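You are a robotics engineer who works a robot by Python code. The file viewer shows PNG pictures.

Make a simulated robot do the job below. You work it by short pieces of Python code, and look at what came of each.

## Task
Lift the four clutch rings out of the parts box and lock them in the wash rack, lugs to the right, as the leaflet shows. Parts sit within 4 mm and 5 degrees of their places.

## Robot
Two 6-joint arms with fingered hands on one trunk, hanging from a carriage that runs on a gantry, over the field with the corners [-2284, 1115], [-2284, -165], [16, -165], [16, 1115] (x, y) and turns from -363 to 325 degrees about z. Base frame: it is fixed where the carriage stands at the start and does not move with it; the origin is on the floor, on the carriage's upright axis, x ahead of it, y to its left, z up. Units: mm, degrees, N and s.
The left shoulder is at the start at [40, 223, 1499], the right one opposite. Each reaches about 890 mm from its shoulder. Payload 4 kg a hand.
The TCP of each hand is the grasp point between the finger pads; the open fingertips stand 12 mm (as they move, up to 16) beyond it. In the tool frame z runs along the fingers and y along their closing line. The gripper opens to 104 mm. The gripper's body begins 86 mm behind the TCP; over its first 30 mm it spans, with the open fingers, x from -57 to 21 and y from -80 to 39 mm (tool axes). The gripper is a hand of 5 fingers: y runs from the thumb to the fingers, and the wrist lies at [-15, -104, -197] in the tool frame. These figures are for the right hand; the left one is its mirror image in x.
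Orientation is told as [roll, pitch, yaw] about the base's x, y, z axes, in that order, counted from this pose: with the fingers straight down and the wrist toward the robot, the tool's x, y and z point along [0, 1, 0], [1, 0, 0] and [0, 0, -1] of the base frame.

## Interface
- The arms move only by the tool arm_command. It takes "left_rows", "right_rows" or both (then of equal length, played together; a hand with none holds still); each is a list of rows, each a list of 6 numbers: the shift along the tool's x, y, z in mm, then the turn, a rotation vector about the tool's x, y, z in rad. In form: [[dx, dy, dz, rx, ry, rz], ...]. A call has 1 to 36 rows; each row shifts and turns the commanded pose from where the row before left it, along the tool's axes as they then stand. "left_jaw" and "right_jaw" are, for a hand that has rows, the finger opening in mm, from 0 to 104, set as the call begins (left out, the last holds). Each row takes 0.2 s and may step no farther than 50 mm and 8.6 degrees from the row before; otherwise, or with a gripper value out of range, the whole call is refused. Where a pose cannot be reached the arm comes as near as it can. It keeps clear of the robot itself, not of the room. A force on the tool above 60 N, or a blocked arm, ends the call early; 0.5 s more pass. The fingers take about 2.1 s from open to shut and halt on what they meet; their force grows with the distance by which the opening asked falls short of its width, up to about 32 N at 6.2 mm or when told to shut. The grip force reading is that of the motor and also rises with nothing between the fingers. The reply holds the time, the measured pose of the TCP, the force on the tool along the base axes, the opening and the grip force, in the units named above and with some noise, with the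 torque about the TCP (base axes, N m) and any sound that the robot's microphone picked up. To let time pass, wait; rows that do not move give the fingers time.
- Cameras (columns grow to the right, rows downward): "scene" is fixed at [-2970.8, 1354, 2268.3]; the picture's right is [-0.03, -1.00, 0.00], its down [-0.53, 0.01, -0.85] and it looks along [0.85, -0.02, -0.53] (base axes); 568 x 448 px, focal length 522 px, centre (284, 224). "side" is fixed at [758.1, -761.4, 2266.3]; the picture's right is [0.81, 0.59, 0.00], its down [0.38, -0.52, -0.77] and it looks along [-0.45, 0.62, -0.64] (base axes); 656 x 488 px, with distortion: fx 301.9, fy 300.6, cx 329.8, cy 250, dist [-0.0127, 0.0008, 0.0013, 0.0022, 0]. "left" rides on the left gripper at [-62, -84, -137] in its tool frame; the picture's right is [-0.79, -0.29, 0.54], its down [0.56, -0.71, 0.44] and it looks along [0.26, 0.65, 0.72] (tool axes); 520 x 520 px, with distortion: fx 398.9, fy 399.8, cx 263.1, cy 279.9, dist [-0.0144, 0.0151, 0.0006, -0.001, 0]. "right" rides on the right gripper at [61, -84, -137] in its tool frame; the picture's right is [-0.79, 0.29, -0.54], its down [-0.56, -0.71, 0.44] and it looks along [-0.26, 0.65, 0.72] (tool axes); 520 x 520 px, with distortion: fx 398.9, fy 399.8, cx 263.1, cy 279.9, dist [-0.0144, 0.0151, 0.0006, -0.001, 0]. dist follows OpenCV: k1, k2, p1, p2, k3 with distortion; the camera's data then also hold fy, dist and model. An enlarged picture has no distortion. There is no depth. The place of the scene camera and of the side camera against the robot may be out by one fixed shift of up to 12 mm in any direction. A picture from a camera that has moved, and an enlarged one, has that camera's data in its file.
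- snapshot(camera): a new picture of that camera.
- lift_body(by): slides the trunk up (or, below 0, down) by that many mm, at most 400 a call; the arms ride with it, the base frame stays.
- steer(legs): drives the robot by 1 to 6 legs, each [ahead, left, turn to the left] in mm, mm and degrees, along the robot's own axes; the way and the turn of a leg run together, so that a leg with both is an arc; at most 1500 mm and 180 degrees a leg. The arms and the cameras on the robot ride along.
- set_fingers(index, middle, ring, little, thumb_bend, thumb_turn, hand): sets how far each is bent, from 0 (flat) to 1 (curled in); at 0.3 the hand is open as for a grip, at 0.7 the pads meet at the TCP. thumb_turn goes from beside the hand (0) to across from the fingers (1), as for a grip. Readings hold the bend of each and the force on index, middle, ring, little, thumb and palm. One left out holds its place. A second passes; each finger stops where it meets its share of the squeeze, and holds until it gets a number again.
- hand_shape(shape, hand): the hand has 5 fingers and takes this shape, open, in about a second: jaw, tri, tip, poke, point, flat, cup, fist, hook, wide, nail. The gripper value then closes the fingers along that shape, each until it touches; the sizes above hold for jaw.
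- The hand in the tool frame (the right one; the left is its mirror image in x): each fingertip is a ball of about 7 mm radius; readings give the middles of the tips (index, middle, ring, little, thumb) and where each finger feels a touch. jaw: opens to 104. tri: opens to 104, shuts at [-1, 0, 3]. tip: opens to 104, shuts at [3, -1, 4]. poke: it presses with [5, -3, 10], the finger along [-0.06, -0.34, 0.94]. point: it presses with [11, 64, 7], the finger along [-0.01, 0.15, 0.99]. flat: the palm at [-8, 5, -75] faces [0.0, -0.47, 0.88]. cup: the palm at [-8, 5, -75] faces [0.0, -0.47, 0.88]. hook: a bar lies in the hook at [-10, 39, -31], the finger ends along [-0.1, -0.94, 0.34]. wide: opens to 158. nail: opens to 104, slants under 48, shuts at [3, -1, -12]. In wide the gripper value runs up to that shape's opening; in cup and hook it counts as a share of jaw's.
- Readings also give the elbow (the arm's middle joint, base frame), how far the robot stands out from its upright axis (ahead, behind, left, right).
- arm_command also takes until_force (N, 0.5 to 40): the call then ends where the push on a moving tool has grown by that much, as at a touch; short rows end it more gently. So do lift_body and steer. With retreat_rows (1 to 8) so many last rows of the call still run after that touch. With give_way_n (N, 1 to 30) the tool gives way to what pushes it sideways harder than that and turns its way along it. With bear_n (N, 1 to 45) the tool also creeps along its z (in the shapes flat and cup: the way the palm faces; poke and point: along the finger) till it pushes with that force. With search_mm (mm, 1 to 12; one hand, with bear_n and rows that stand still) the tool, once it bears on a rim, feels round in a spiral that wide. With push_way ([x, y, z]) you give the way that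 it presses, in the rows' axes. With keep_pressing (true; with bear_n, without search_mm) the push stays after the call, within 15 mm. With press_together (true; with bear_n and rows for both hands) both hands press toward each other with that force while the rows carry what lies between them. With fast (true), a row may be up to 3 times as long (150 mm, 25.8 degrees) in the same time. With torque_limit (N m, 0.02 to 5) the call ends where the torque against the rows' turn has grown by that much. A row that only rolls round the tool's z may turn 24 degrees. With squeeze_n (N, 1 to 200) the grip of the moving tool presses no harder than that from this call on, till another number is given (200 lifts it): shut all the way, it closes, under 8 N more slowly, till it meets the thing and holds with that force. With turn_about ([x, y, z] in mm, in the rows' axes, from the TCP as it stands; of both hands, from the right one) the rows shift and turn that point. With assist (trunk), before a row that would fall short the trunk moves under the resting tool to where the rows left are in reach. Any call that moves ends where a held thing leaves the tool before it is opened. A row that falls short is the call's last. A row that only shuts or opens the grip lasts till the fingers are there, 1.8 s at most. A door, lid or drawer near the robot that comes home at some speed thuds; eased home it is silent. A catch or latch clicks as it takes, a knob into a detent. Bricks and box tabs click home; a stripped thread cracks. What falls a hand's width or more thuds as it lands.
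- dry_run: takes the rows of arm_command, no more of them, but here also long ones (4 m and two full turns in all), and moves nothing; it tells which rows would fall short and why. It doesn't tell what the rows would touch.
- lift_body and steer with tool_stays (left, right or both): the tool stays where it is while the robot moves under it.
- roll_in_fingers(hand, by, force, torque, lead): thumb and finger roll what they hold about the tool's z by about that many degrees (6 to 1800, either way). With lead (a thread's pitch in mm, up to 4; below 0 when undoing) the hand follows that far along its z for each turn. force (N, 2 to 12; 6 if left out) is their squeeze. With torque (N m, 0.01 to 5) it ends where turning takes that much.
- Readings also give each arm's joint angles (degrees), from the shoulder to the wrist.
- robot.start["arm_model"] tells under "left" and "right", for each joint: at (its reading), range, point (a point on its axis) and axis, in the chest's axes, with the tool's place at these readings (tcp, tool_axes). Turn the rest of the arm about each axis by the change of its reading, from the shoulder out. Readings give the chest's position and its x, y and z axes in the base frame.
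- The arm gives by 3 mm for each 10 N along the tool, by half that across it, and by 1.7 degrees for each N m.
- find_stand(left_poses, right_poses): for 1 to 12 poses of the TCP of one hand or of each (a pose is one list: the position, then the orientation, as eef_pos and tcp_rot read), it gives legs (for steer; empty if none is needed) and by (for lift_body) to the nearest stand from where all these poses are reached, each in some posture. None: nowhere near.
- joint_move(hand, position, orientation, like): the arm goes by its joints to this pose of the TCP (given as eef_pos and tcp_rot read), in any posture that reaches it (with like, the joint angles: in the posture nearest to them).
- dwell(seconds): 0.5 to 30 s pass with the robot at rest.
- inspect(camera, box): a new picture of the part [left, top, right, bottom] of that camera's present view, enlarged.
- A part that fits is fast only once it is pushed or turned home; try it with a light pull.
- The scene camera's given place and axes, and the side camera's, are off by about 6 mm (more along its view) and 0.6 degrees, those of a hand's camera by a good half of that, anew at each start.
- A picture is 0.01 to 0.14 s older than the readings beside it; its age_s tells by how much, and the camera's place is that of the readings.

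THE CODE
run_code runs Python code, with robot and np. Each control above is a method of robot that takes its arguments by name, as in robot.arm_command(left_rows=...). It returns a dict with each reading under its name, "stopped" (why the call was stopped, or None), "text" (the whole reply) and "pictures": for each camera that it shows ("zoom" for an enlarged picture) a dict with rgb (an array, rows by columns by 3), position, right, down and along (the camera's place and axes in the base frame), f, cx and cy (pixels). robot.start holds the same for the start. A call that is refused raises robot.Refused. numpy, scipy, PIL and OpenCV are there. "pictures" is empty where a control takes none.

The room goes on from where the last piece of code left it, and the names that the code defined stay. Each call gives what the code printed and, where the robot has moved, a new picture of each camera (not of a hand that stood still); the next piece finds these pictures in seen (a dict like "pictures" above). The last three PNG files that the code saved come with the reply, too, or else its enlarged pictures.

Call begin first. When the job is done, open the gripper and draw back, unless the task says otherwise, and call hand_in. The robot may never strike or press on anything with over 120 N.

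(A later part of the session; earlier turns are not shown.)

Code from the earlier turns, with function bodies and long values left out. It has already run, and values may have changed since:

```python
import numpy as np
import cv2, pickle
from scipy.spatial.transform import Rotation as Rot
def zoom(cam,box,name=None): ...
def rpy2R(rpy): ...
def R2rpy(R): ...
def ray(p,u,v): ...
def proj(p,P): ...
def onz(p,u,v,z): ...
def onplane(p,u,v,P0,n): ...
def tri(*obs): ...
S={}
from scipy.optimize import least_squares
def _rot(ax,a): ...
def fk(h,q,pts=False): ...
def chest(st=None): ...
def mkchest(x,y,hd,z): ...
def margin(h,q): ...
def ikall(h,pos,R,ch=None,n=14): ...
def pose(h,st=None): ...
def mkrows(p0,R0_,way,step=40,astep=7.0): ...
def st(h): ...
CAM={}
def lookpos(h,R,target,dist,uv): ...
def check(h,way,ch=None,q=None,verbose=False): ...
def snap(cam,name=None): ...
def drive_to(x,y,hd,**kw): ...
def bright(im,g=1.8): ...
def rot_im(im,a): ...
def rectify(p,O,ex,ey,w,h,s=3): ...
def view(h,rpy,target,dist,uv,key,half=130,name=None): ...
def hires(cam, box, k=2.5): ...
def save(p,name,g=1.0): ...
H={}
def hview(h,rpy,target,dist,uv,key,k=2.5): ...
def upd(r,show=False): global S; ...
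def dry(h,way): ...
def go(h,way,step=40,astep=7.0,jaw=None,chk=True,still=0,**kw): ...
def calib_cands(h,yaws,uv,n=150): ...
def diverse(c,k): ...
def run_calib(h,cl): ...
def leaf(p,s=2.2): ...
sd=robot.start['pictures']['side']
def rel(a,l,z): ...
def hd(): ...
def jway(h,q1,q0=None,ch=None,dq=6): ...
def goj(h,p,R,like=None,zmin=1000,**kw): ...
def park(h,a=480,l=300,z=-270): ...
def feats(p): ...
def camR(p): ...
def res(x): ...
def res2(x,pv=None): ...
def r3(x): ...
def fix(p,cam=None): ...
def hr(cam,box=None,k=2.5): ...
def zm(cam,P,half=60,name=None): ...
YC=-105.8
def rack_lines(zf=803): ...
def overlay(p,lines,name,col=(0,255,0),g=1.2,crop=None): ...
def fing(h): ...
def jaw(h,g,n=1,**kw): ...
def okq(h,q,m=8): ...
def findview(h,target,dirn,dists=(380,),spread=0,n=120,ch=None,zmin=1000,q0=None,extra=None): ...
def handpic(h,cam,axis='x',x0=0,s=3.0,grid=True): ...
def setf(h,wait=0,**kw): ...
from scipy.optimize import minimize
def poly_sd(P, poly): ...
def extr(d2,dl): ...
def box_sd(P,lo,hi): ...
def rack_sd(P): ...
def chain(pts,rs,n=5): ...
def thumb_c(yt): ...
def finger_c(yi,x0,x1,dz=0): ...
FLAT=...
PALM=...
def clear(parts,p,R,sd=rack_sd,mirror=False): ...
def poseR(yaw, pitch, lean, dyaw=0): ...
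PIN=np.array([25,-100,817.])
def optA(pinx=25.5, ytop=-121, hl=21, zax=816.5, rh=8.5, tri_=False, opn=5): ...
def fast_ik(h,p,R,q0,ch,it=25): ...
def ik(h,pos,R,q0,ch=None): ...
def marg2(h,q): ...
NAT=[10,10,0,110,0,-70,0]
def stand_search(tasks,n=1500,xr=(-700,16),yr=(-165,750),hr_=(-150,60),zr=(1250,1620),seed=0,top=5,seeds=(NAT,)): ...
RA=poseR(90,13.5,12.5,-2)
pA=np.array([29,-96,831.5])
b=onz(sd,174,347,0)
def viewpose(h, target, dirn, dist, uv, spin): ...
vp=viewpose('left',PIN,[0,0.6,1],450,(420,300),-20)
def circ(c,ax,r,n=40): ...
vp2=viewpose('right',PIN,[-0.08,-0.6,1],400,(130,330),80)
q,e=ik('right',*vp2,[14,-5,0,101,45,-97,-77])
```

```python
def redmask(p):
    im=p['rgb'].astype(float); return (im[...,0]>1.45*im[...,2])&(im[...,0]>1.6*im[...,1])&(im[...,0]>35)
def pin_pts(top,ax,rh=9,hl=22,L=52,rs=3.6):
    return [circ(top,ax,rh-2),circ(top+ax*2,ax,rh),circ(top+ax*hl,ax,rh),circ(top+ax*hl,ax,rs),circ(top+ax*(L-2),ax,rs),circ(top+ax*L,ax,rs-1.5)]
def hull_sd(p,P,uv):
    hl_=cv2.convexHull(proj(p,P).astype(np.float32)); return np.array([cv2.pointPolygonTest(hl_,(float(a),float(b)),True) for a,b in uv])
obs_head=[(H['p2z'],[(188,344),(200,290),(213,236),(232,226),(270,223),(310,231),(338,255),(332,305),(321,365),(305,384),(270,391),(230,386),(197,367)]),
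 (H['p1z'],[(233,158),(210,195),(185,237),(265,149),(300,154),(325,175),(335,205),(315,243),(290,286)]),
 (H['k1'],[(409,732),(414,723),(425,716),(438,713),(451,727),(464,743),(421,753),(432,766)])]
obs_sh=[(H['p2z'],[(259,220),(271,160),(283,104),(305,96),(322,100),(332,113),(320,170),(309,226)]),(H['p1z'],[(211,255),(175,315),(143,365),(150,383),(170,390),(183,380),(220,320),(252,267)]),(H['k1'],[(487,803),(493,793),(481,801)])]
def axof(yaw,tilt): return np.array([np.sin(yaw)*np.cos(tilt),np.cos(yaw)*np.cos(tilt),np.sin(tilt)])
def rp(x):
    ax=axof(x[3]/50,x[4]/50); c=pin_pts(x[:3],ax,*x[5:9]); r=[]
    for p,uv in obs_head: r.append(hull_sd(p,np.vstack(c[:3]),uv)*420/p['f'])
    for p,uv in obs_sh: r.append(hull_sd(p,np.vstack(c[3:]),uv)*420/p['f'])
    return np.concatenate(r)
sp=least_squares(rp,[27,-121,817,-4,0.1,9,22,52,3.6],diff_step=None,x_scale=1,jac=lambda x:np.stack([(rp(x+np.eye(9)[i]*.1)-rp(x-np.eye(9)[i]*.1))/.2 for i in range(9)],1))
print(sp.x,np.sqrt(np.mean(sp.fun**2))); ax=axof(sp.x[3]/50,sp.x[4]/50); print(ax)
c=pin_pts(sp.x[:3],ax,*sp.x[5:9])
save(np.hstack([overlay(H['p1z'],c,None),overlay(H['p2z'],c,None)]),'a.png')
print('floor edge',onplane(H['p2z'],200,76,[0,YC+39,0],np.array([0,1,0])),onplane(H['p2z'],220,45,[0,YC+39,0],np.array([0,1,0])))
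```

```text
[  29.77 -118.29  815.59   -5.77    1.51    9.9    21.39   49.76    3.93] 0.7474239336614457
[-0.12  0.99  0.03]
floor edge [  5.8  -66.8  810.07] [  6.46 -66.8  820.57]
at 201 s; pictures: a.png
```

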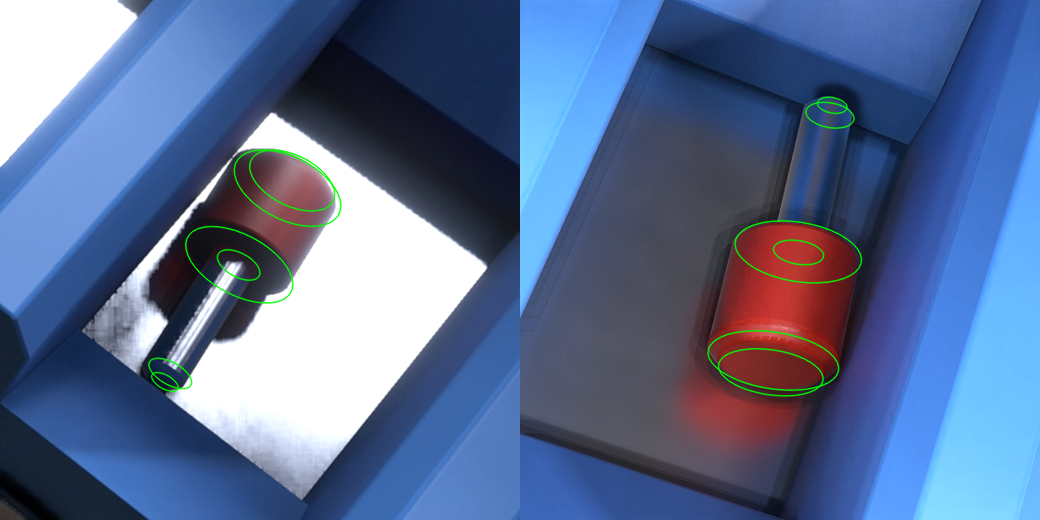

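```python
TOP=np.array([29.2,-118.5,817.5]); PAX=axof(-0.115,0)
def buildA(x,TOP=TOP,PAX=PAX):
    pitch,lean,dyaw,yi,tz,tx=x; R=poseR(90,pitch,lean,dyaw)
    T=TOP-PAX*7.7+[tx,0,tz]
    yt=yi-((21.5+7.7+7)-(R@np.array([6.5,0,1]))@PAX)/(R[:,1]@PAX)
    p=T-R@np.array([0.5,yt,3]); I=p+R@np.array([7,yi,4]); v=I-TOP; v=v-PAX*(v@PAX)
    return R,p,yt,v
def costA(x,show=False,opn=4.5):
    R,p,yt,v=buildA(x); parts=dict(thumb=thumb_c(yt-opn),index=finger_c(x[3]+opn,7,12),palm=PALM,**FLAT)
    c=clear(parts,p,R); m={k:round(float(a.min()),1) for k,a in c.items()}
    if show: print(np.round(x,1),'p',p,'yt',round(yt,1),'I-axis',v,m)
    allc=np.concatenate(list(c.values()))
    return np.log(np.exp(-allc/1.0).sum())+(np.linalg.norm(v)-11.2)**2*2+max(0,abs(x[5])-3)**2+max(0,abs(x[4])-3.5)**2+max(0,4-x[3])**2+0.03*(v[0]-x[5])**2
for x0 in ([15,12,0,5,1,0],[20,10,0,8,0,0],[10,15,5,5,3,0],[14,15,8,5,3,-3]):
    s_=minimize(costA,x0,method='Nelder-Mead',options=dict(maxfev=900,initial_simplex=np.vstack([x0,np.array(x0)+np.eye(6)*3]))); print(round(s_.fun,2),end=' '); costA(s_.x,True)
```

```text
-1.59 [15.3 10.6 -3.7  3.9  3.6 -2.5] p [ 29.53 -95.65 832.59] yt -32.5 I-axis [-2.17 -0.25 11.07] {'thumb': 3.5, 'index': 7.8, 'palm': 18.0, 'middle': 4.1, 'ring': 4.1, 'little': 23.2}
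-1.59 [15.3 10.6 -3.7  3.9  3.6 -2.5] p [ 29.53 -95.65 832.59] yt -32.5 I-axis [-2.17 -0.25 11.07] {'thumb': 3.5, 'index': 7.8, 'palm': 18.0, 'middle': 4.1, 'ring': 4.1, 'little': 23.2}
-1.59 [15.3 10.6 -3.7  3.9  3.6 -2.5] p [ 29.53 -95.65 832.59] yt -32.5 I-axis [-2.17 -0.25 11.07] {'thumb': 3.5, 'index': 7.8, 'palm': 18.0, 'middle': 4.1, 'ring': 4.1, 'little': 23.2}
-1.59 [15.3 10.6 -3.7  3.9  3.6 -2.5] p [ 29.53 -95.65 832.59] yt -32.5 I-axis [-2.17 -0.25 11.07] {'thumb': 3.5, 'index': 7.8, 'palm': 18.0, 'middle': 4.1, 'ring': 4.1, 'little': 23.2}
at 201 s; pictures: none, as the robot has not moved
```

```python
xA=np.array([15.3,10.6,-3.7,6,3.6,-2.5]); costA(xA,True); RA,pA,yt,_=buildA(xA)
parts=dict(thumb=thumb_c(yt-5),index=finger_c(11,7,12),palm=PALM,**FLAT)
for dz in (0,10,20,30,45,60,80): print(dz,{k:round(float(v.min()),1) for k,v in clear(parts,pA+[0,0,dz],RA).items()})
setf('right',index=0.67,thumb_bend=0.49)
goj('right',pA+[0,0,150],RA,like=[14,-5,0,101,45,-97,-77],zmin=960)
def settle(h,p,R,tol=0.6,n=2,**kw):
    for i in range(n):
        upd(robot.dwell(seconds=0.5)); t,Rt=pose(h)
        if np.linalg.norm(t-p)<tol and Rot.from_matrix(Rt.T@R).magnitude()<0.005: break
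        go(h,(p,R),chk=False,**kw)
go('right',(pA+[0,0,75],RA),step=20,squeeze_n=6); settle('right',pA+[0,0,75],RA); st('right'); fing('right'); print(pA+[0,0,75],R2rpy(RA))
def tips(h): t,R=pose(h); return np.array(S[h+'_fingertips'])@R.T+t
def tipcirc(p,h,r=7): return [circ(c,p['position']-c,r) for c in tips(h)]
z=zm('left',PIN+[0,0,50],80); save(overlay(z,tipcirc(z,'right'),None),'a.png')
```

```text
[15.3 10.6 -3.7  6.   3.6 -2.5] p [ 29.36 -97.7  832.05] yt -30.4 I-axis [-2.2  -0.25 11.1 ] {'thumb': 3.1, 'index': 7.8, 'palm': 17.4, 'middle': 2.8, 'ring': 3.1, 'little': 22.7}
0 {'thumb': 2.7, 'index': 7.8, 'palm': 17.4, 'middle': 2.8, 'ring': 3.1, 'little': 22.7}
10 {'thumb': 3.8, 'index': 7.8, 'palm': 26.7, 'middle': 10.5, 'ring': 10.8, 'little': 28.7}
20 {'thumb': 3.8, 'index': 7.8, 'palm': 36.2, 'middle': 18.3, 'ring': 19.0, 'little': 35.3}
30 {'thumb': 3.8, 'index': 7.8, 'palm': 45.8, 'middle': 26.3, 'ring': 27.5, 'little': 43.1}
45 {'thumb': 3.8, 'index': 7.8, 'palm': 60.4, 'middle': 38.7, 'ring': 41.3, 'little': 55.9}
60 {'thumb': 4.1, 'index': 12.3, 'palm': 75.1, 'middle': 51.9, 'ring': 55.7, 'little': 69.5}
80 {'thumb': 14.1, 'index': 24.2, 'palm': 94.8, 'middle': 70.6, 'ring': 75.2, 'little': 88.3}
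fingers gap 32.4 bend [0.66, 0.0, 0.0, 0.0, 0.39, 1.0] 
    [[6.0, 10.8, 4.0], [-10.0, 106.2, -19.2], [-34.9, 97.9, -24.1], [-59.2, 75.5, -36.0], [0.1, -35.6, 3.0]]
right t 207.4 pos [29.8, -96.6, 907.8] rpy [-10.7, -15.4, 86.4] F [-0.2, 1.0, 0.7] M [-0.02, 0.03, 0.04] gap 50.9 ff [0.1, 0.0, 0.0, 0.0, 0.0, 0.0] q [13.8, -2.2, 0.0, 87.4, 49.3, -86.1, -85.8]
fingers gap 50.9 bend [0.66, 0.0, 0.0, 0.0, 0.11, 1.0] 
    [[6.0, 10.8, 4.0], [-9.6, 105.6, -18.8], [-34.9, 97.9, -24.1], [-59.2, 75.5, -36.0], [-2.0, -54.0, 1.6]]
[ 29.36 -97.7  907.05] [-10.6 -15.3  86.3]
at 207 s; pictures: scene, right, side, a.png
```

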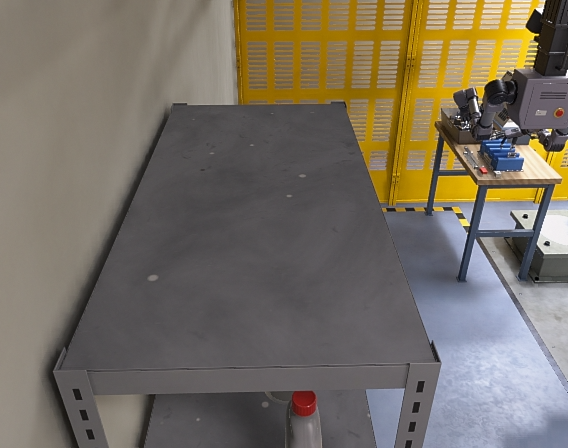

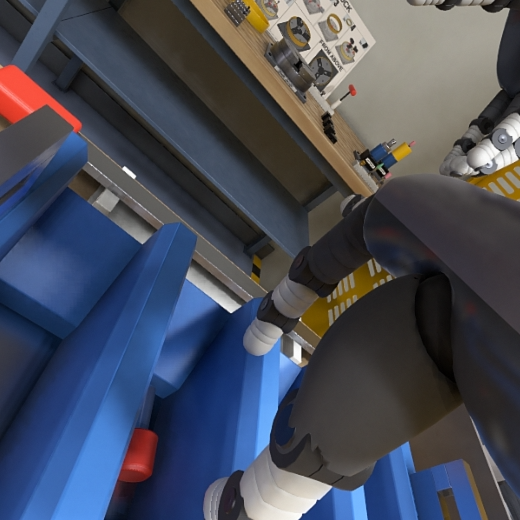

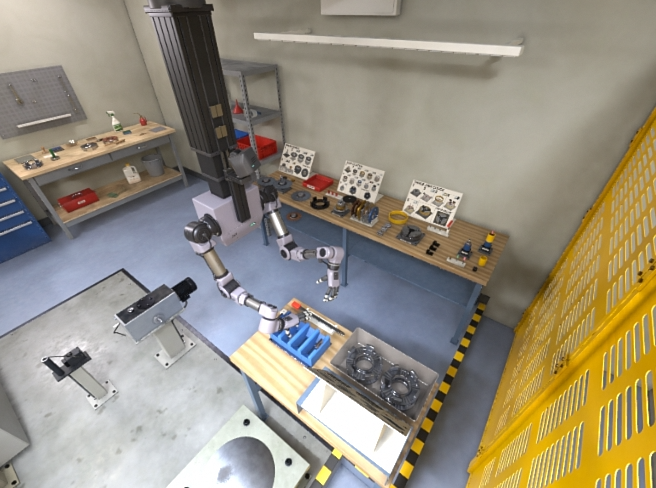

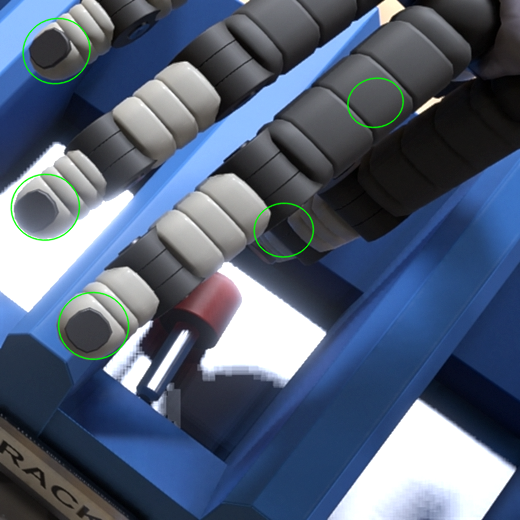

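```python
setf('right',thumb_bend=0.49,wait=1)
p,R=pose('right'); go('right',(p+[0,0,10],R),chk=False); fing('right')
upd(robot.dwell(seconds=1)); fing('right')
go('right',(p,R),chk=False,until_force=5); fing('right')
print(S['text'])
```

```text
fingers gap 61.1 bend [0.66, 0.0, 0.0, 0.0, 0.0, 1.0] 
    [[6.0, 10.8, 4.0], [-9.9, 106.5, -19.4], [-34.9, 97.9, -24.1], [-59.2, 75.5, -36.0], [-4.1, -64.2, -0.7]]
fingers gap 60.9 bend [0.66, 0.0, 0.0, 0.0, 0.0, 1.0] 
    [[6.0, 10.8, 4.0], [-9.9, 106.5, -19.4], [-34.9, 97.9, -24.1], [-59.2, 75.5, -36.0], [-4.1, -64.2, -0.7]]
fingers gap 60.9 bend [0.66, 0.0, 0.0, 0.0, 0.0, 1.0] 
    [[6.0, 10.8, 4.0], [-10.1, 106.5, -19.5], [-34.9, 97.9, -24.1], [-59.2, 75.5, -36.0], [-4.1, -64.2, -0.7]]
fingers gap 60.9 bend [0.66, 0.0, 0.0, 0.0, 0.0, 1.0] 
    [[6.0, 10.8, 4.0], [-10.0, 105.3, -18.7], [-34.9, 97.9, -24.1], [-59.2, 75.5, -36.0], [-4.1, -64.2, -0.7]]
clock: 212.2
left_eef_pos: [54.6, 100.5, 1036.4]
left_tcp_rot: [-29.2, 15.0, -28.6]
left_contact_force: [-0.3, 0.1, -0.5]
left_moment: [0.04, 0.01, 0.03]
left_finger_gap: 103.7
left_grip_force: 0.1
left_shape: jaw
left_bend: [0.3, 0.3, 0.3, 0.3, 0.3, 0.98]
left_finger forces: [0.0, 0.0, 0.1, 0.0, 0.0, 0.0]
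left_fingertips: [[-11.5, 58.6, 2.8], [9.5, 59.7, 4.4], [31.4, 59.1, -0.4], [55.4, 54.9, -17.4], [0.2, -58.9, 2.2]]
left_joint angles: [27.2, -7.8, 0.0, 93.1, 25.6, -105.9, -1.4]
left_elbow: [-244.0, 178.9, 1123.6]
right_eef_pos: [30.8, -97.1, 909.7]
right_tcp_rot: [-10.7, -15.4, 86.4]
right_contact_force: [0.4, -0.5, 0.7]
right_moment: [0.01, -0.05, -0.01]
right_finger_gap: 60.9
right_grip_force: 0.1
right_shape: fingers
right_bend: [0.66, 0.0, 0.0, 0.0, 0.0, 1.0]
right_finger forces: [0.1, 0.0, 0.1, 0.0, 0.0, 0.0]
right_fingertips: [[6.0, 10.8, 4.0], [-10.0, 105.3, -18.7], [-34.9, 97.9, -24.1], [-59.2, 75.5, -36.0], [-4.1, -64.2, -0.7]]
right_joint angles: [14.0, -2.2, 0.0, 87.6, 49.3, -86.3, -85.6]
right_elbow: [-319.8, -207.6, 1085.9]
right joints allow a turn about the tool's z of: [50.0, -70.0]
trunk travel left (down, up): [-586.0, 214.0]
robot x, y, heading: [-467.8, 4.4, -0.8]
stands out: [610.0, 94.0, 286.0, 297.0]
chest position: [-468.0, 5.2, 1413.9]
chest axes: [[0.9999, -0.0144, 0.0], [0.0144, 0.9999, 0.0], [0.0, 0.0, 1.0]]
at 212 s; pictures: scene, right, side
```

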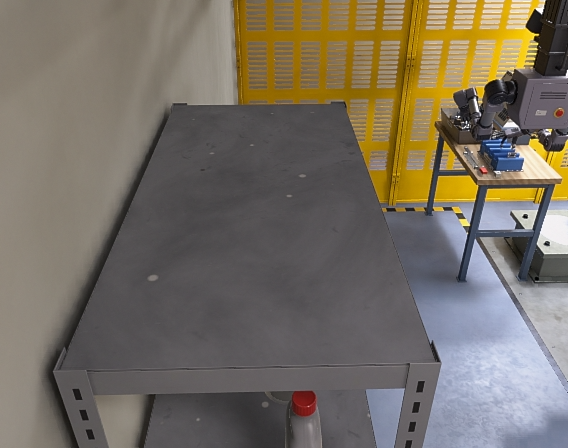

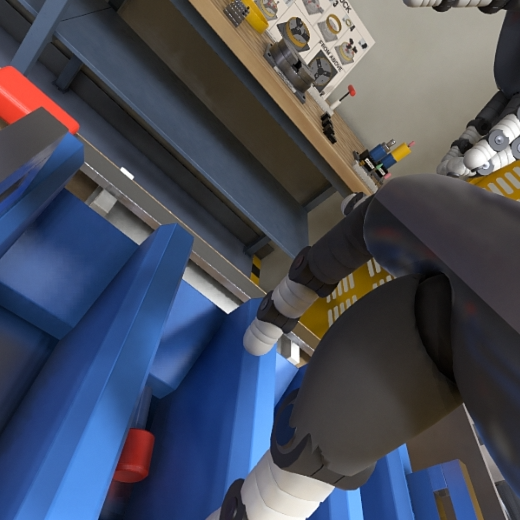

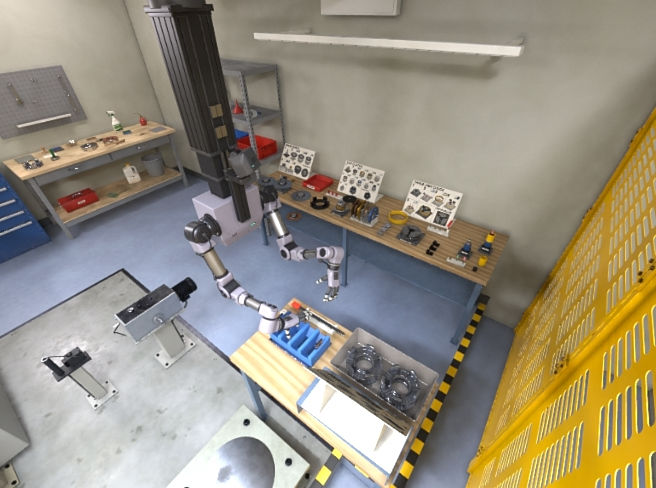

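```python
p,R=pose('right'); go('right',(p+[0,0,50],R),chk=False)
setf('right',thumb_bend=0.49,thumb_turn=1.0); upd(robot.dwell(seconds=1.5)); fing('right')
upd(robot.arm_command(right_rows=[[0.]*6],squeeze_n=200)); upd(robot.dwell(seconds=1.5)); fing('right')
setf('right',thumb_bend=0.49,thumb_turn=1.0); upd(robot.dwell(seconds=1.5)); fing('right')
```

```text
fingers gap 58.9 bend [0.66, 0.0, 0.0, 0.0, 0.03, 1.0] 
    [[6.0, 10.8, 4.0], [-9.9, 107.1, -21.3], [-34.9, 97.9, -24.1], [-59.2, 75.5, -36.0], [-3.2, -62.4, -0.3]]
fingers gap 55.8 bend [0.66, 0.0, 0.0, 0.0, 0.28, 1.0] 
    [[6.0, 10.8, 4.0], [-9.8, 106.1, -18.8], [-34.9, 97.9, -24.1], [-59.2, 75.5, -36.0], [-3.0, -59.6, 0.8]]
fingers gap 42.5 bend [0.66, 0.0, 0.0, 0.0, 0.33, 1.0] 
    [[6.0, 10.8, 4.0], [-9.8, 106.1, -18.8], [-34.9, 97.9, -24.1], [-59.2, 75.5, -36.0], [-0.7, -45.2, 4.4]]
fingers gap 43.2 bend [0.66, 0.0, 0.0, 0.0, 0.33, 1.0] 
    [[6.0, 10.8, 4.0], [-9.8, 106.1, -18.8], [-34.9, 97.9, -24.1], [-59.2, 75.5, -36.0], [-1.5, -46.0, 4.1]]
fingers gap 43.2 bend [0.66, 0.0, 0.0, 0.0, 0.33, 1.0] 
    [[6.0, 10.8, 4.0], [-9.8, 106.1, -18.8], [-34.9, 97.9, -24.1], [-59.2, 75.5, -36.0], [-1.5, -46.0, 4.1]]
at 220 s; pictures: scene, right, side
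```

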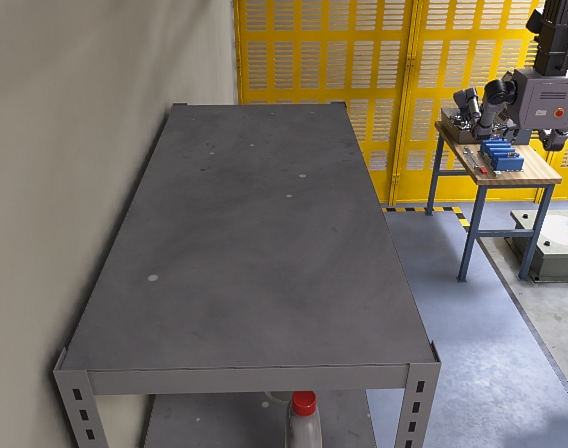

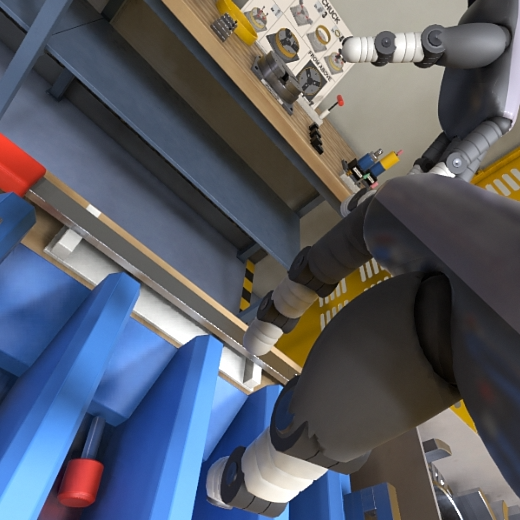

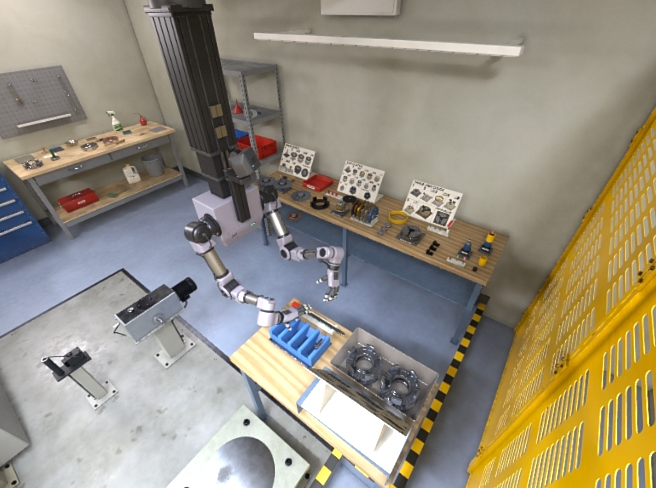

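```python
def th(): print('   bend',S['right_bend'],'idx',S['right_fingertips'][0],'thumb',S['right_fingertips'][4],'ff',S['right_finger forces'],'grip',S['right_grip_force'])
def sf(h='right',wait=1.0,**kw):
    upd(robot.set_fingers(hand=h,**kw)); print(kw); th()
    if wait: upd(robot.dwell(seconds=wait)); th()
upd(robot.hand_shape(shape='jaw',hand='right')); upd(robot.dwell(seconds=1)); th()
sf(middle=0,ring=0,little=0,index=0.67,thumb_bend=0.49,thumb_turn=0.95,wait=2)
sf(thumb_bend=0.58)
sf(thumb_bend=0.49)
sf(thumb_bend=0.49,thumb_turn=0.9)
sf(thumb_bend=0.58)
sf(thumb_bend=0.49)
```

```text
bend [0.3, 0.3, 0.3, 0.31, 0.34, 0.98] idx [10.9, 57.8, 3.2] thumb [-1.2, -59.1, 0.6] ff [0.0, 0.0, 0.0, 0.0, 0.0, 0.0] grip 0.1
{'middle': 0, 'ring': 0, 'little': 0, 'index': 0.67, 'thumb_bend': 0.49, 'thumb_turn': 0.95}
   bend [0.67, 0.03, 0.0, 0.18, 0.41, 0.95] idx [6.7, 12.4, 4.1] thumb [7.0, -35.8, 3.0] ff [0.0, 0.0, 0.0, 0.1, 0.0, 0.0] grip 0.1
   bend [0.66, 0.0, 0.0, 0.0, 0.39, 0.95] idx [7.0, 10.9, 3.8] thumb [7.0, -35.8, 3.0] ff [0.0, 0.0, 0.0, 0.0, 0.0, 0.1] grip 0.1
{'thumb_bend': 0.58}
   bend [0.66, 0.0, 0.0, 0.0, 0.4, 0.96] idx [7.0, 10.9, 3.8] thumb [7.1, -25.1, 2.4] ff [0.1, 0.1, 0.0, 0.0, 0.1, 0.0] grip 0.0
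   bend [0.66, 0.0, 0.0, 0.0, 0.38, 0.96] idx [7.0, 10.9, 3.8] thumb [7.4, -25.1, 2.4] ff [0.0, 0.1, 0.1, 0.0, 0.1, 0.0] grip 0.1
{'thumb_bend': 0.49}
   bend [0.66, 0.0, 0.0, 0.0, 0.38, 0.95] idx [7.0, 10.9, 3.8] thumb [6.5, -36.5, 2.9] ff [0.0, 0.1, 0.0, 0.0, 0.0, 0.1] grip 0.1
   bend [0.66, 0.0, 0.0, 0.0, 0.39, 0.95] idx [7.0, 10.9, 3.8] thumb [6.5, -36.5, 2.9] ff [0.1, 0.0, 0.1, 0.0, 0.0, 0.1] grip 0.1
{'thumb_bend': 0.49, 'thumb_turn': 0.9}
   bend [0.66, 0.0, 0.0, 0.0, 0.38, 0.9] idx [7.0, 10.9, 3.8] thumb [14.1, -37.0, 2.6] ff [0.0, 0.1, 0.0, 0.1, 0.0, 0.0] grip 0.3
   bend [0.66, 0.0, 0.0, 0.0, 0.38, 0.9] idx [7.0, 10.9, 3.8] thumb [14.1, -37.0, 2.6] ff [0.1, 0.0, 0.0, 0.0, 0.0, 0.0] grip 0.0
{'thumb_bend': 0.58}
   bend [0.66, 0.0, 0.0, 0.0, 0.38, 0.91] idx [7.0, 10.9, 3.8] thumb [13.6, -26.8, 3.3] ff [0.0, 0.1, 0.1, 0.1, 0.0, 0.0] grip 0.0
   bend [0.66, 0.0, 0.0, 0.0, 0.37, 0.91] idx [7.0, 10.9, 3.8] thumb [14.4, -25.6, 3.0] ff [0.1, 0.0, 0.1, 0.0, 0.1, 0.0] grip 0.1
{'thumb_bend': 0.49}
   bend [0.66, 0.0, 0.0, 0.0, 0.39, 0.9] idx [7.0, 10.9, 3.8] thumb [14.1, -35.9, 3.5] ff [0.0, 0.1, 0.0, 0.0, 0.0, 0.0] grip 0.0
   bend [0.66, 0.0, 0.0, 0.0, 0.39, 0.9] idx [7.0, 10.9, 3.8] thumb [14.3, -36.9, 3.0] ff [0.0, 0.0, 0.0, 0.0, 0.0, 0.0] grip 0.1
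at 235 s; pictures: scene, right, side
```

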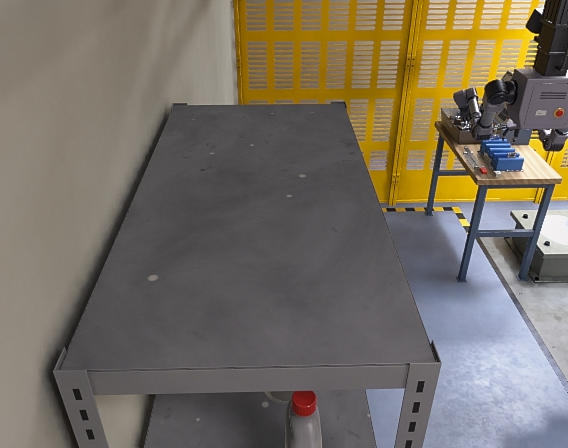

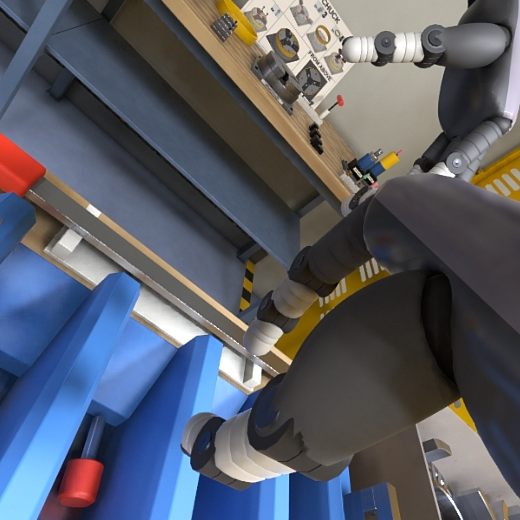

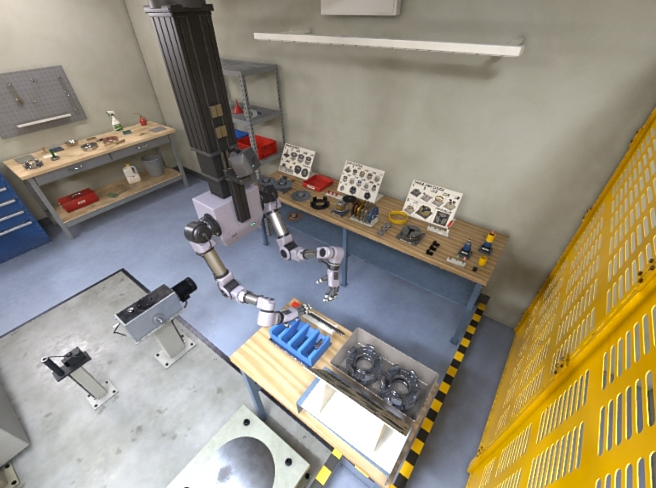

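```python
sf(thumb_bend=0.49,thumb_turn=0.95)
upd(robot.arm_command(right_rows=[[0.]*6]*3,squeeze_n=8)); th(); upd(robot.dwell(seconds=1.5)); th()
sf(thumb_bend=0.6,index=0.72); sf(thumb_bend=0.49,index=0.67)
def thumb_c2(yt):
    c=thumb_c(yt); c[:,0]+=6.5*np.clip((c[:,2]+98)/101,0,1); return c
def buildA(x,TOP=TOP,PAX=PAX):
    pitch,lean,dyaw,yi,tz,tx=x; R=poseR(90,pitch,lean,dyaw)
    T=TOP-PAX*7.7+[tx,0,tz]
    yt=yi-((21.5+7.7+7)-(R@np.array([-0.3,0,1]))@PAX)/(R[:,1]@PAX)
    p=T-R@np.array([7,yt,3]); I=p+R@np.array([6.7,yi,4]); v=I-TOP; v=v-PAX*(v@PAX)
    return R,p,yt,v
def costA(x,show=False,opn=5):
    R,p,yt,v=buildA(x); parts=dict(thumb=thumb_c2(yt-opn),index=finger_c(x[3]+opn,7,12),palm=PALM,**FLAT)
    c=clear(parts,p,R); m={k:round(float(a.min()),1) for k,a in c.items()}
    if show: print(np.round(x,1),'p',p,'yt',round(yt,1),'I-axis',v,m)
    allc=np.concatenate(list(c.values()))
    return np.log(np.exp(-allc/1.0).sum())+(np.linalg.norm(v)-11.2)**2*2+max(0,abs(x[5])-3)**2+max(0,abs(x[4])-3.5)**2+max(0,6-x[3])**2*3+0.1*(v[0]-x[5])**2
for x0 in ([15,12,0,7,1,0],[14,15,8,7,3,-3]):
    s_=minimize(costA,x0,method='Nelder-Mead',options=dict(maxfev=900,initial_simplex=np.vstack([x0,np.array(x0)+np.eye(6)*3]))); print(round(s_.fun,2),end=' '); costA(s_.x,True)
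```

```text
{'thumb_bend': 0.49, 'thumb_turn': 0.95}
   bend [0.66, 0.0, 0.0, 0.0, 0.4, 0.95] idx [7.0, 10.9, 3.8] thumb [6.8, -36.0, 2.4] ff [0.0, 0.0, 0.0, 0.1, 0.0, 0.0] grip 0.1
   bend [0.66, 0.0, 0.0, 0.0, 0.4, 0.95] idx [7.0, 10.9, 3.8] thumb [6.8, -36.0, 2.4] ff [0.1, 0.0, 0.1, 0.0, 0.0, 0.0] grip 0.0
   bend [0.66, 0.0, 0.0, 0.0, 0.4, 0.95] idx [7.0, 10.9, 3.8] thumb [6.7, -37.2, 3.2] ff [0.0, 0.0, 0.1, 0.0, 0.0, 0.0] grip 0.1
   bend [0.66, 0.0, 0.0, 0.0, 0.41, 0.95] idx [7.0, 10.9, 3.8] thumb [6.7, -37.2, 3.2] ff [0.0, 0.0, 0.1, 0.0, 0.0, 0.0] grip 0.0
{'thumb_bend': 0.6, 'index': 0.72}
   bend [0.72, 0.0, 0.0, 0.0, 0.39, 0.96] idx [6.0, 2.9, 0.3] thumb [6.7, -23.6, 3.9] ff [0.1, 0.0, 0.1, 0.0, 0.1, 0.1] grip 0.0
   bend [0.72, 0.0, 0.0, 0.0, 0.39, 0.96] idx [6.0, 2.9, 0.3] thumb [7.3, -25.6, 3.3] ff [0.1, 0.1, 0.0, 0.0, 0.0, 0.1] grip 0.1
{'thumb_bend': 0.49, 'index': 0.67}
   bend [0.67, 0.0, 0.0, 0.0, 0.38, 0.95] idx [6.0, 11.4, 5.0] thumb [6.2, -38.0, 2.9] ff [0.1, 0.1, 0.0, 0.0, 0.0, 0.1] grip 0.2
   bend [0.67, 0.0, 0.0, 0.0, 0.39, 0.95] idx [6.0, 11.4, 5.0] thumb [7.1, -39.3, 2.9] ff [0.0, 0.0, 0.0, 0.1, 0.1, 0.1] grip 0.0
-1.62 [12.6 16.   7.1  6.   3.7 -3.1] p [ 29.23 -96.51 832.62] yt -30.9 I-axis [-2.82 -0.33 10.86] {'thumb': 3.2, 'index': 4.6, 'palm': 14.4, 'middle': 17.2, 'ring': 4.4, 'little': 11.3}
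-1.62 [12.6 16.   7.1  6.   3.7 -3.1] p [ 29.23 -96.51 832.62] yt -30.9 I-axis [-2.82 -0.33 10.86] {'thumb': 3.2, 'index': 4.6, 'palm': 14.4, 'middle': 17.2, 'ring': 4.4, 'little': 11.3}
at 244 s; pictures: scene, side
```

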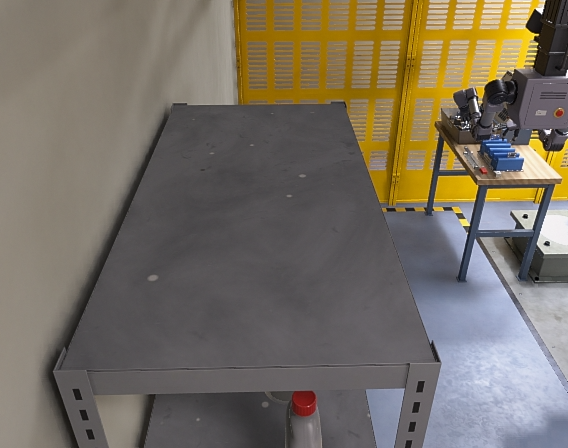

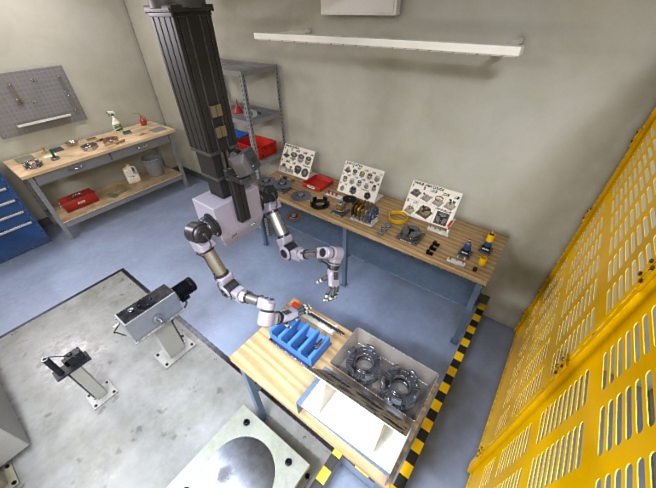

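```python
xA=np.array([12.6,15.5,6.5,6,3.6,-3.0]); costA(xA,True); RA,pA,yt,_=buildA(xA)
parts=dict(thumb=thumb_c2(-36),index=finger_c(11,7,12),palm=PALM,**FLAT)
for dz in (0,10,20,30,45,60): print(dz,{k:round(float(v.min()),1) for k,v in clear(parts,pA+[0,0,dz],RA).items()})
upd(robot.arm_command(right_rows=[[0.]*6],squeeze_n=200)); sf(thumb_bend=0.5,index=0.67)
go('right',(pA+[0,0,80],RA),step=20); settle('right',pA+[0,0,80],RA); st('right')
go('right',(pA+[0,0,12],RA),step=5,until_force=4,still=2); st('right'); th(); print(pA,tips('right')[[0,4]])
def pinview(name='a.png'):
    z=zm('left',PIN+[0,0,10],50); z2=zm('right',PIN+[0,0,10],130)
    save(np.hstack([overlay(a,tipcirc(a,'right')[::4]+pin_pts(TOP,PAX,9.9,21.5,50,3.9)[:3],None,g=1.5) for a in (z,z2)]),name)
pinview()
```

```text
[12.6 15.5  6.5  6.   3.6 -3. ] p [ 29.69 -96.55 832.49] yt -30.9 I-axis [-2.35 -0.27 10.79] {'thumb': 3.2, 'index': 5.6, 'palm': 15.0, 'middle': 15.9, 'ring': 3.9, 'little': 12.1}
0 {'thumb': 3.1, 'index': 5.6, 'palm': 15.0, 'middle': 15.9, 'ring': 3.9, 'little': 12.1}
10 {'thumb': 3.5, 'index': 9.1, 'palm': 24.2, 'middle': 20.8, 'ring': 12.1, 'little': 19.7}
20 {'thumb': 3.5, 'index': 9.1, 'palm': 33.8, 'middle': 26.3, 'ring': 20.4, 'little': 28.5}
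30 {'thumb': 3.5, 'index': 9.1, 'palm': 43.5, 'middle': 32.3, 'ring': 28.7, 'little': 37.8}
45 {'thumb': 3.5, 'index': 9.1, 'palm': 58.2, 'middle': 42.5, 'ring': 41.8, 'little': 52.2}
60 {'thumb': 3.8, 'index': 13.0, 'palm': 73.1, 'middle': 54.0, 'ring': 55.7, 'little': 66.9}
{'thumb_bend': 0.5, 'index': 0.67}
   bend [0.67, 0.0, 0.0, 0.0, 0.4, 0.95] idx [6.0, 11.4, 5.0] thumb [6.8, -34.2, 3.2] ff [0.0, 0.0, 0.0, 0.0, 0.0, 0.0] grip 0.1
   bend [0.67, 0.0, 0.0, 0.0, 0.4, 0.95] idx [6.0, 11.4, 5.0] thumb [6.8, -34.2, 3.2] ff [0.1, 0.1, 0.0, 0.1, 0.0, 0.1] grip 0.1
right t 249.1 pos [30.3, -95.8, 913.9] rpy [-15.6, -12.9, 96.5] F [0.2, 0.3, -0.5] M [-0.04, -0.01, 0.0] gap 30.7 ff [0.0, 0.0, 0.0, 0.0, 0.0, 0.1] q [15.6, -2.8, 0.0, 86.7, 48.4, -90.8, -94.4]
right t 252.5 pos [29.1, -95.3, 844.2] rpy [-15.5, -12.6, 96.4] F [-0.6, -0.3, 0.7] M [0.01, 0.0, 0.03] gap 30.7 ff [0.1, 0.0, 0.0, 0.1, 0.0, 0.0] q [17.4, -2.4, 0.0, 71.8, 49.0, -82.3, -104.3]
   bend [0.67, 0.0, 0.0, 0.0, 0.4, 0.95] idx [6.0, 11.4, 5.0] thumb [6.8, -34.2, 3.2] ff [0.1, 0.0, 0.0, 0.1, 0.0, 0.0] grip 0.0
[ 29.69 -96.55 832.49] [[  23.29  -83.35  840.42]
 [  27.04 -128.04  831.96]]
at 253 s; pictures: scene, right, side, a.png
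```

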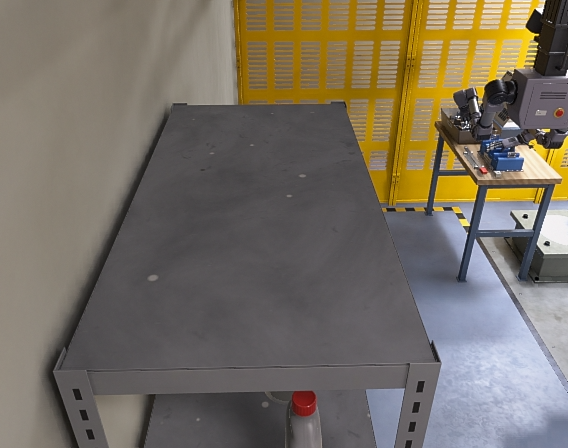

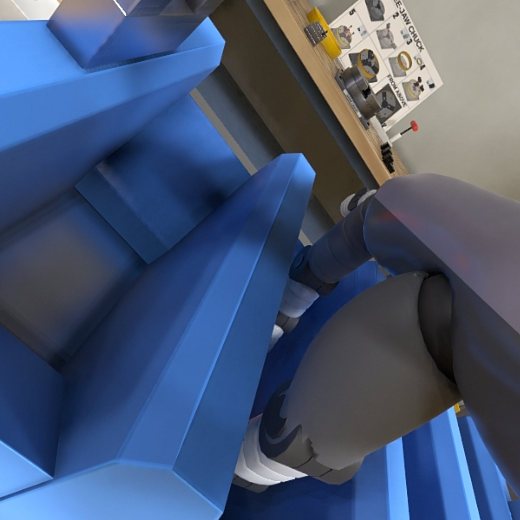

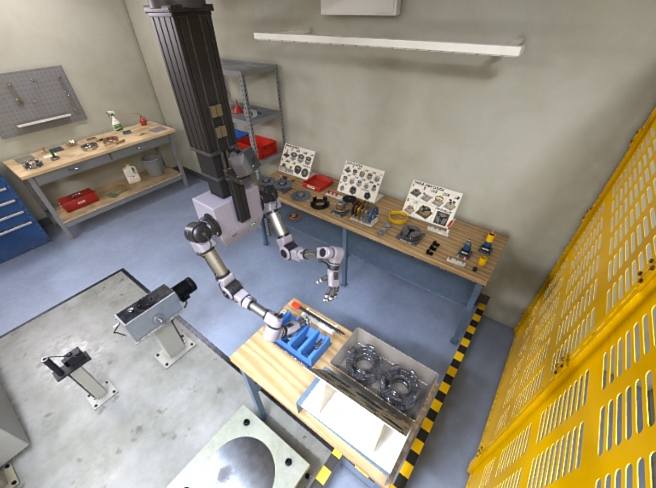

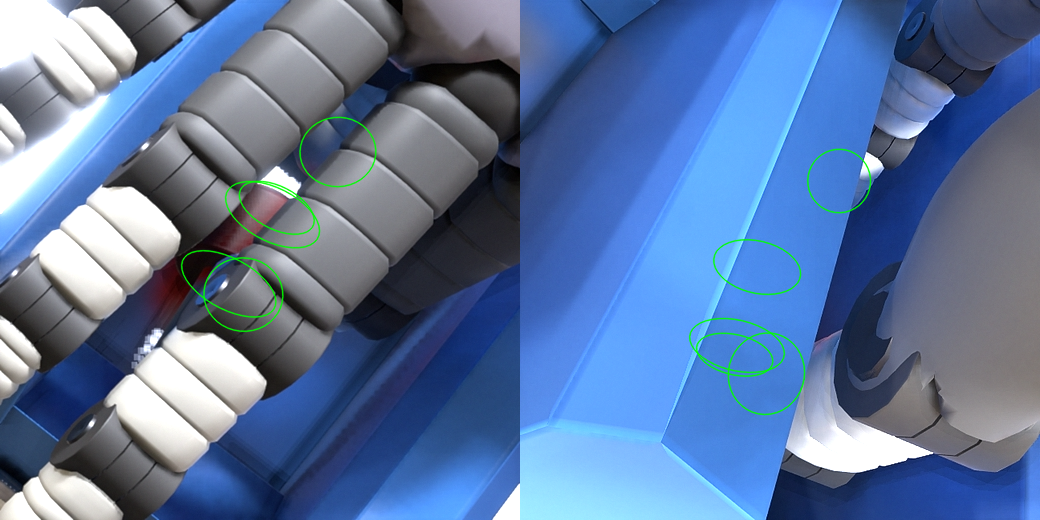

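```python
def nudge(h,d,step=2,**kw):
    p,R=pose(h); return go(h,(p+np.array(d,float),R),step=step,chk=False,**kw)
nudge('right',[0.3,-2.2,0],still=2); print(tips('right')[[0,4]])
nudge('right',[0,0,-11.5],step=1.5,until_force=2.5,still=2); st('right'); th(); print(tips('right')[[0,4]])
```

```text
[[  24.37  -86.45  840.23]
 [  28.13 -131.14  831.77]]
  >> right_touch: [-, -, [-32.9, 81.7, -31.0], -, -]
right t 255.7 pos [29.4, -98.9, 832.1] rpy [-15.5, -12.6, 96.4] F [0.8, 0.7, 0.3] M [0.03, -0.02, 0.01] gap 30.7 ff [0.0, 0.1, 0.4, 0.0, 0.1, 0.0] q [18.1, -2.1, 0.0, 68.6, 49.7, -80.8, -106.2]
   bend [0.67, 0.0, 0.0, 0.0, 0.4, 0.95] idx [6.0, 11.4, 5.0] thumb [6.8, -34.2, 3.2] ff [0.0, 0.1, 0.4, 0.0, 0.1, 0.0] grip 0.1
[[  23.59  -86.95  828.32]
 [  27.34 -131.64  819.86]]
at 256 s; pictures: scene, right, side
```

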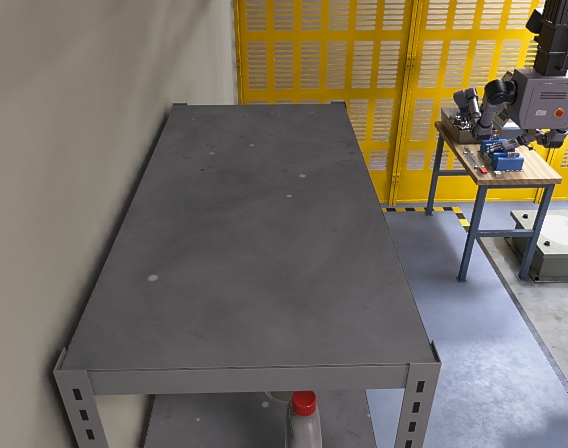

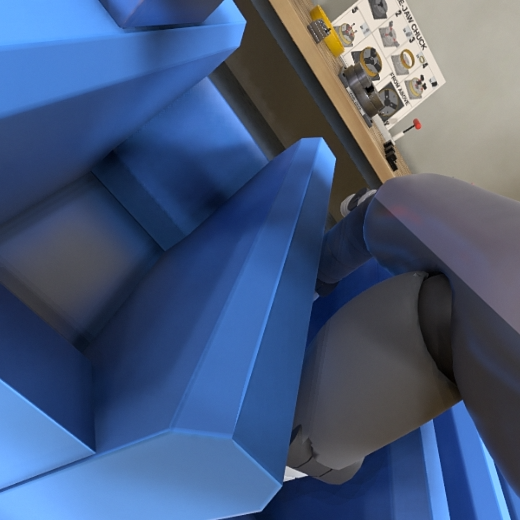

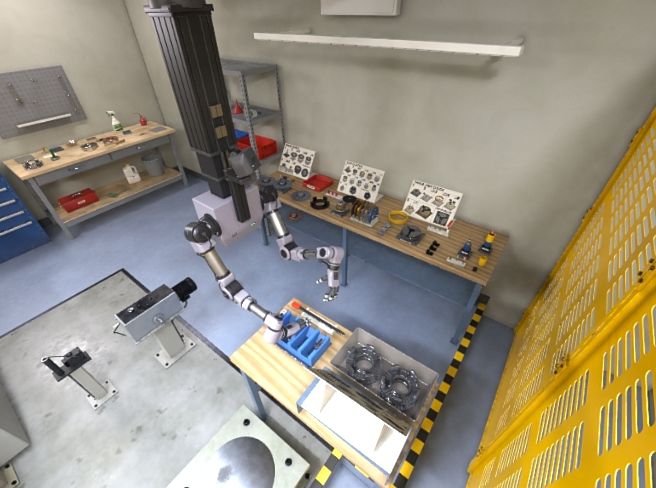

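```python
for i_,t_ in [(0.685,0.54),(0.695,0.56),(0.705,0.58),(0.71,0.60)]:
    sf(index=i_,thumb_bend=t_,wait=0); print(tips('right')[[0,4]].ravel(),S['right_contact_force'])
    ff=S['right_finger forces']
    if min(ff[0],ff[4])>3: break
```

```text
{'index': 0.685, 'thumb_bend': 0.54}
   bend [0.68, 0.0, 0.0, 0.0, 0.41, 0.95] idx [6.3, 10.7, 3.6] thumb [7.1, -30.2, 2.8] ff [0.0, 0.0, 0.1, 0.0, 0.0, 0.0] grip 0.1
[  22.83  -88.28  829.01   26.31 -128.18  820.64] [-0.6, 0.4, -0.4]
{'index': 0.695, 'thumb_bend': 0.56}
   bend [0.69, 0.0, 0.0, 0.0, 0.4, 0.96] idx [5.6, 9.2, 3.6] thumb [6.6, -27.0, 3.4] ff [0.1, 0.0, 0.1, 0.0, 0.1, 0.0] grip 0.1
[  23.87  -89.4   829.26   26.8  -124.6   821.29] [-0.1, 0.2, 0.3]
{'index': 0.705, 'thumb_bend': 0.58}
   bend [0.7, 0.0, 0.0, 0.0, 0.39, 0.96] idx [5.9, 6.6, 3.1] thumb [6.0, -34.1, 3.2] ff [0.0, 0.0, 0.0, 0.0, 0.0, 0.0] grip 0.1
[  23.74  -92.25  828.89   28.09 -131.71  819.9 ] [0.4, -0.1, -1.2]
  >> right_touch: [[6.5, 0.9, 6.7], -, -, -, [7.3, -16.9, 5.1]]
{'index': 0.71, 'thumb_bend': 0.6}
   bend [0.72, 0.0, 0.0, 0.0, 0.4, 0.96] idx [5.9, 2.1, 2.1] thumb [6.0, -22.6, 2.4] ff [7.2, 0.0, 0.1, 0.0, 3.2, 0.0] grip 5.2
[  24.59  -96.15  831.35   27.25 -120.03  825.61] [0.1, -0.1, 3.7]
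at 261 s; pictures: scene, right, side
```

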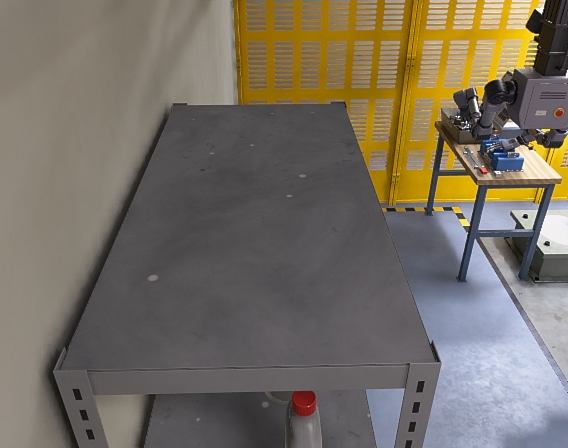

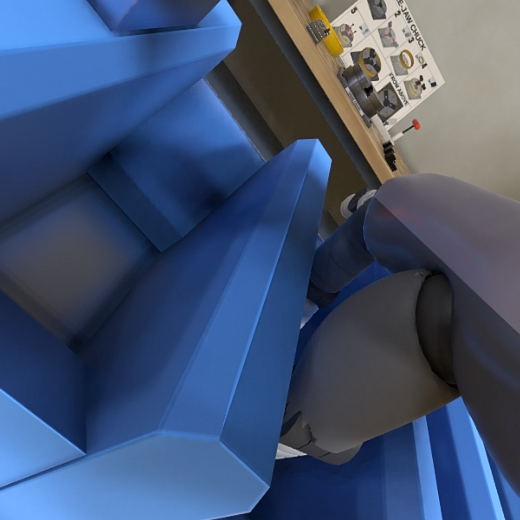

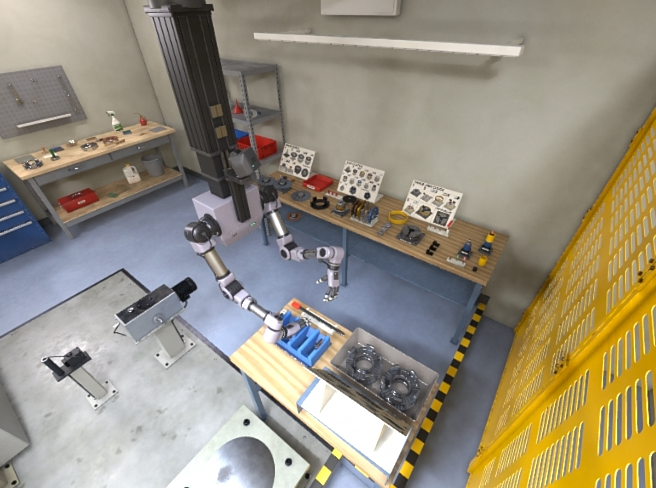

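```python
t,R=pose('right'); print('ring touch was at',np.array([29.4,-98.9,832.1])+R@np.array([-32.9,81.7,-31.0]))
sf(index=0.66,thumb_bend=0.51,wait=0.5)
go('right',(pA+[0,0,100],RA),step=8,until_force=6); go('right',(pA+[20,-70,120],RA),step=20); upd(robot.dwell(seconds=0.5))
H['p3z']=zm('left',PIN,44); H['p4z']=zm('right',PIN,70)
c=pin_pts(TOP,PAX,9.9,21.5,50,3.9)
save(np.hstack([overlay(H['p3z'],c,None),overlay(H['p4z'],c,None)]),'a.png')
```

```text
ring touch was at [ 44.74 -25.53 887.78]
{'index': 0.66, 'thumb_bend': 0.51}
   bend [0.67, 0.0, 0.0, 0.0, 0.39, 0.95] idx [5.9, 9.9, 4.8] thumb [6.8, -34.7, 3.5] ff [0.1, 0.0, 0.1, 0.1, 0.0, 0.0] grip 0.1
  >> right_touch: [-, -, [-33.1, 81.6, -31.3], -, -]
   bend [0.66, 0.0, 0.01, 0.0, 0.38, 0.95] idx [6.2, 11.8, 3.6] thumb [6.8, -34.7, 3.5] ff [0.0, 0.0, 0.5, 0.1, 0.1, 0.0] grip 0.2
at 269 s; pictures: scene, right, side, a.png
```

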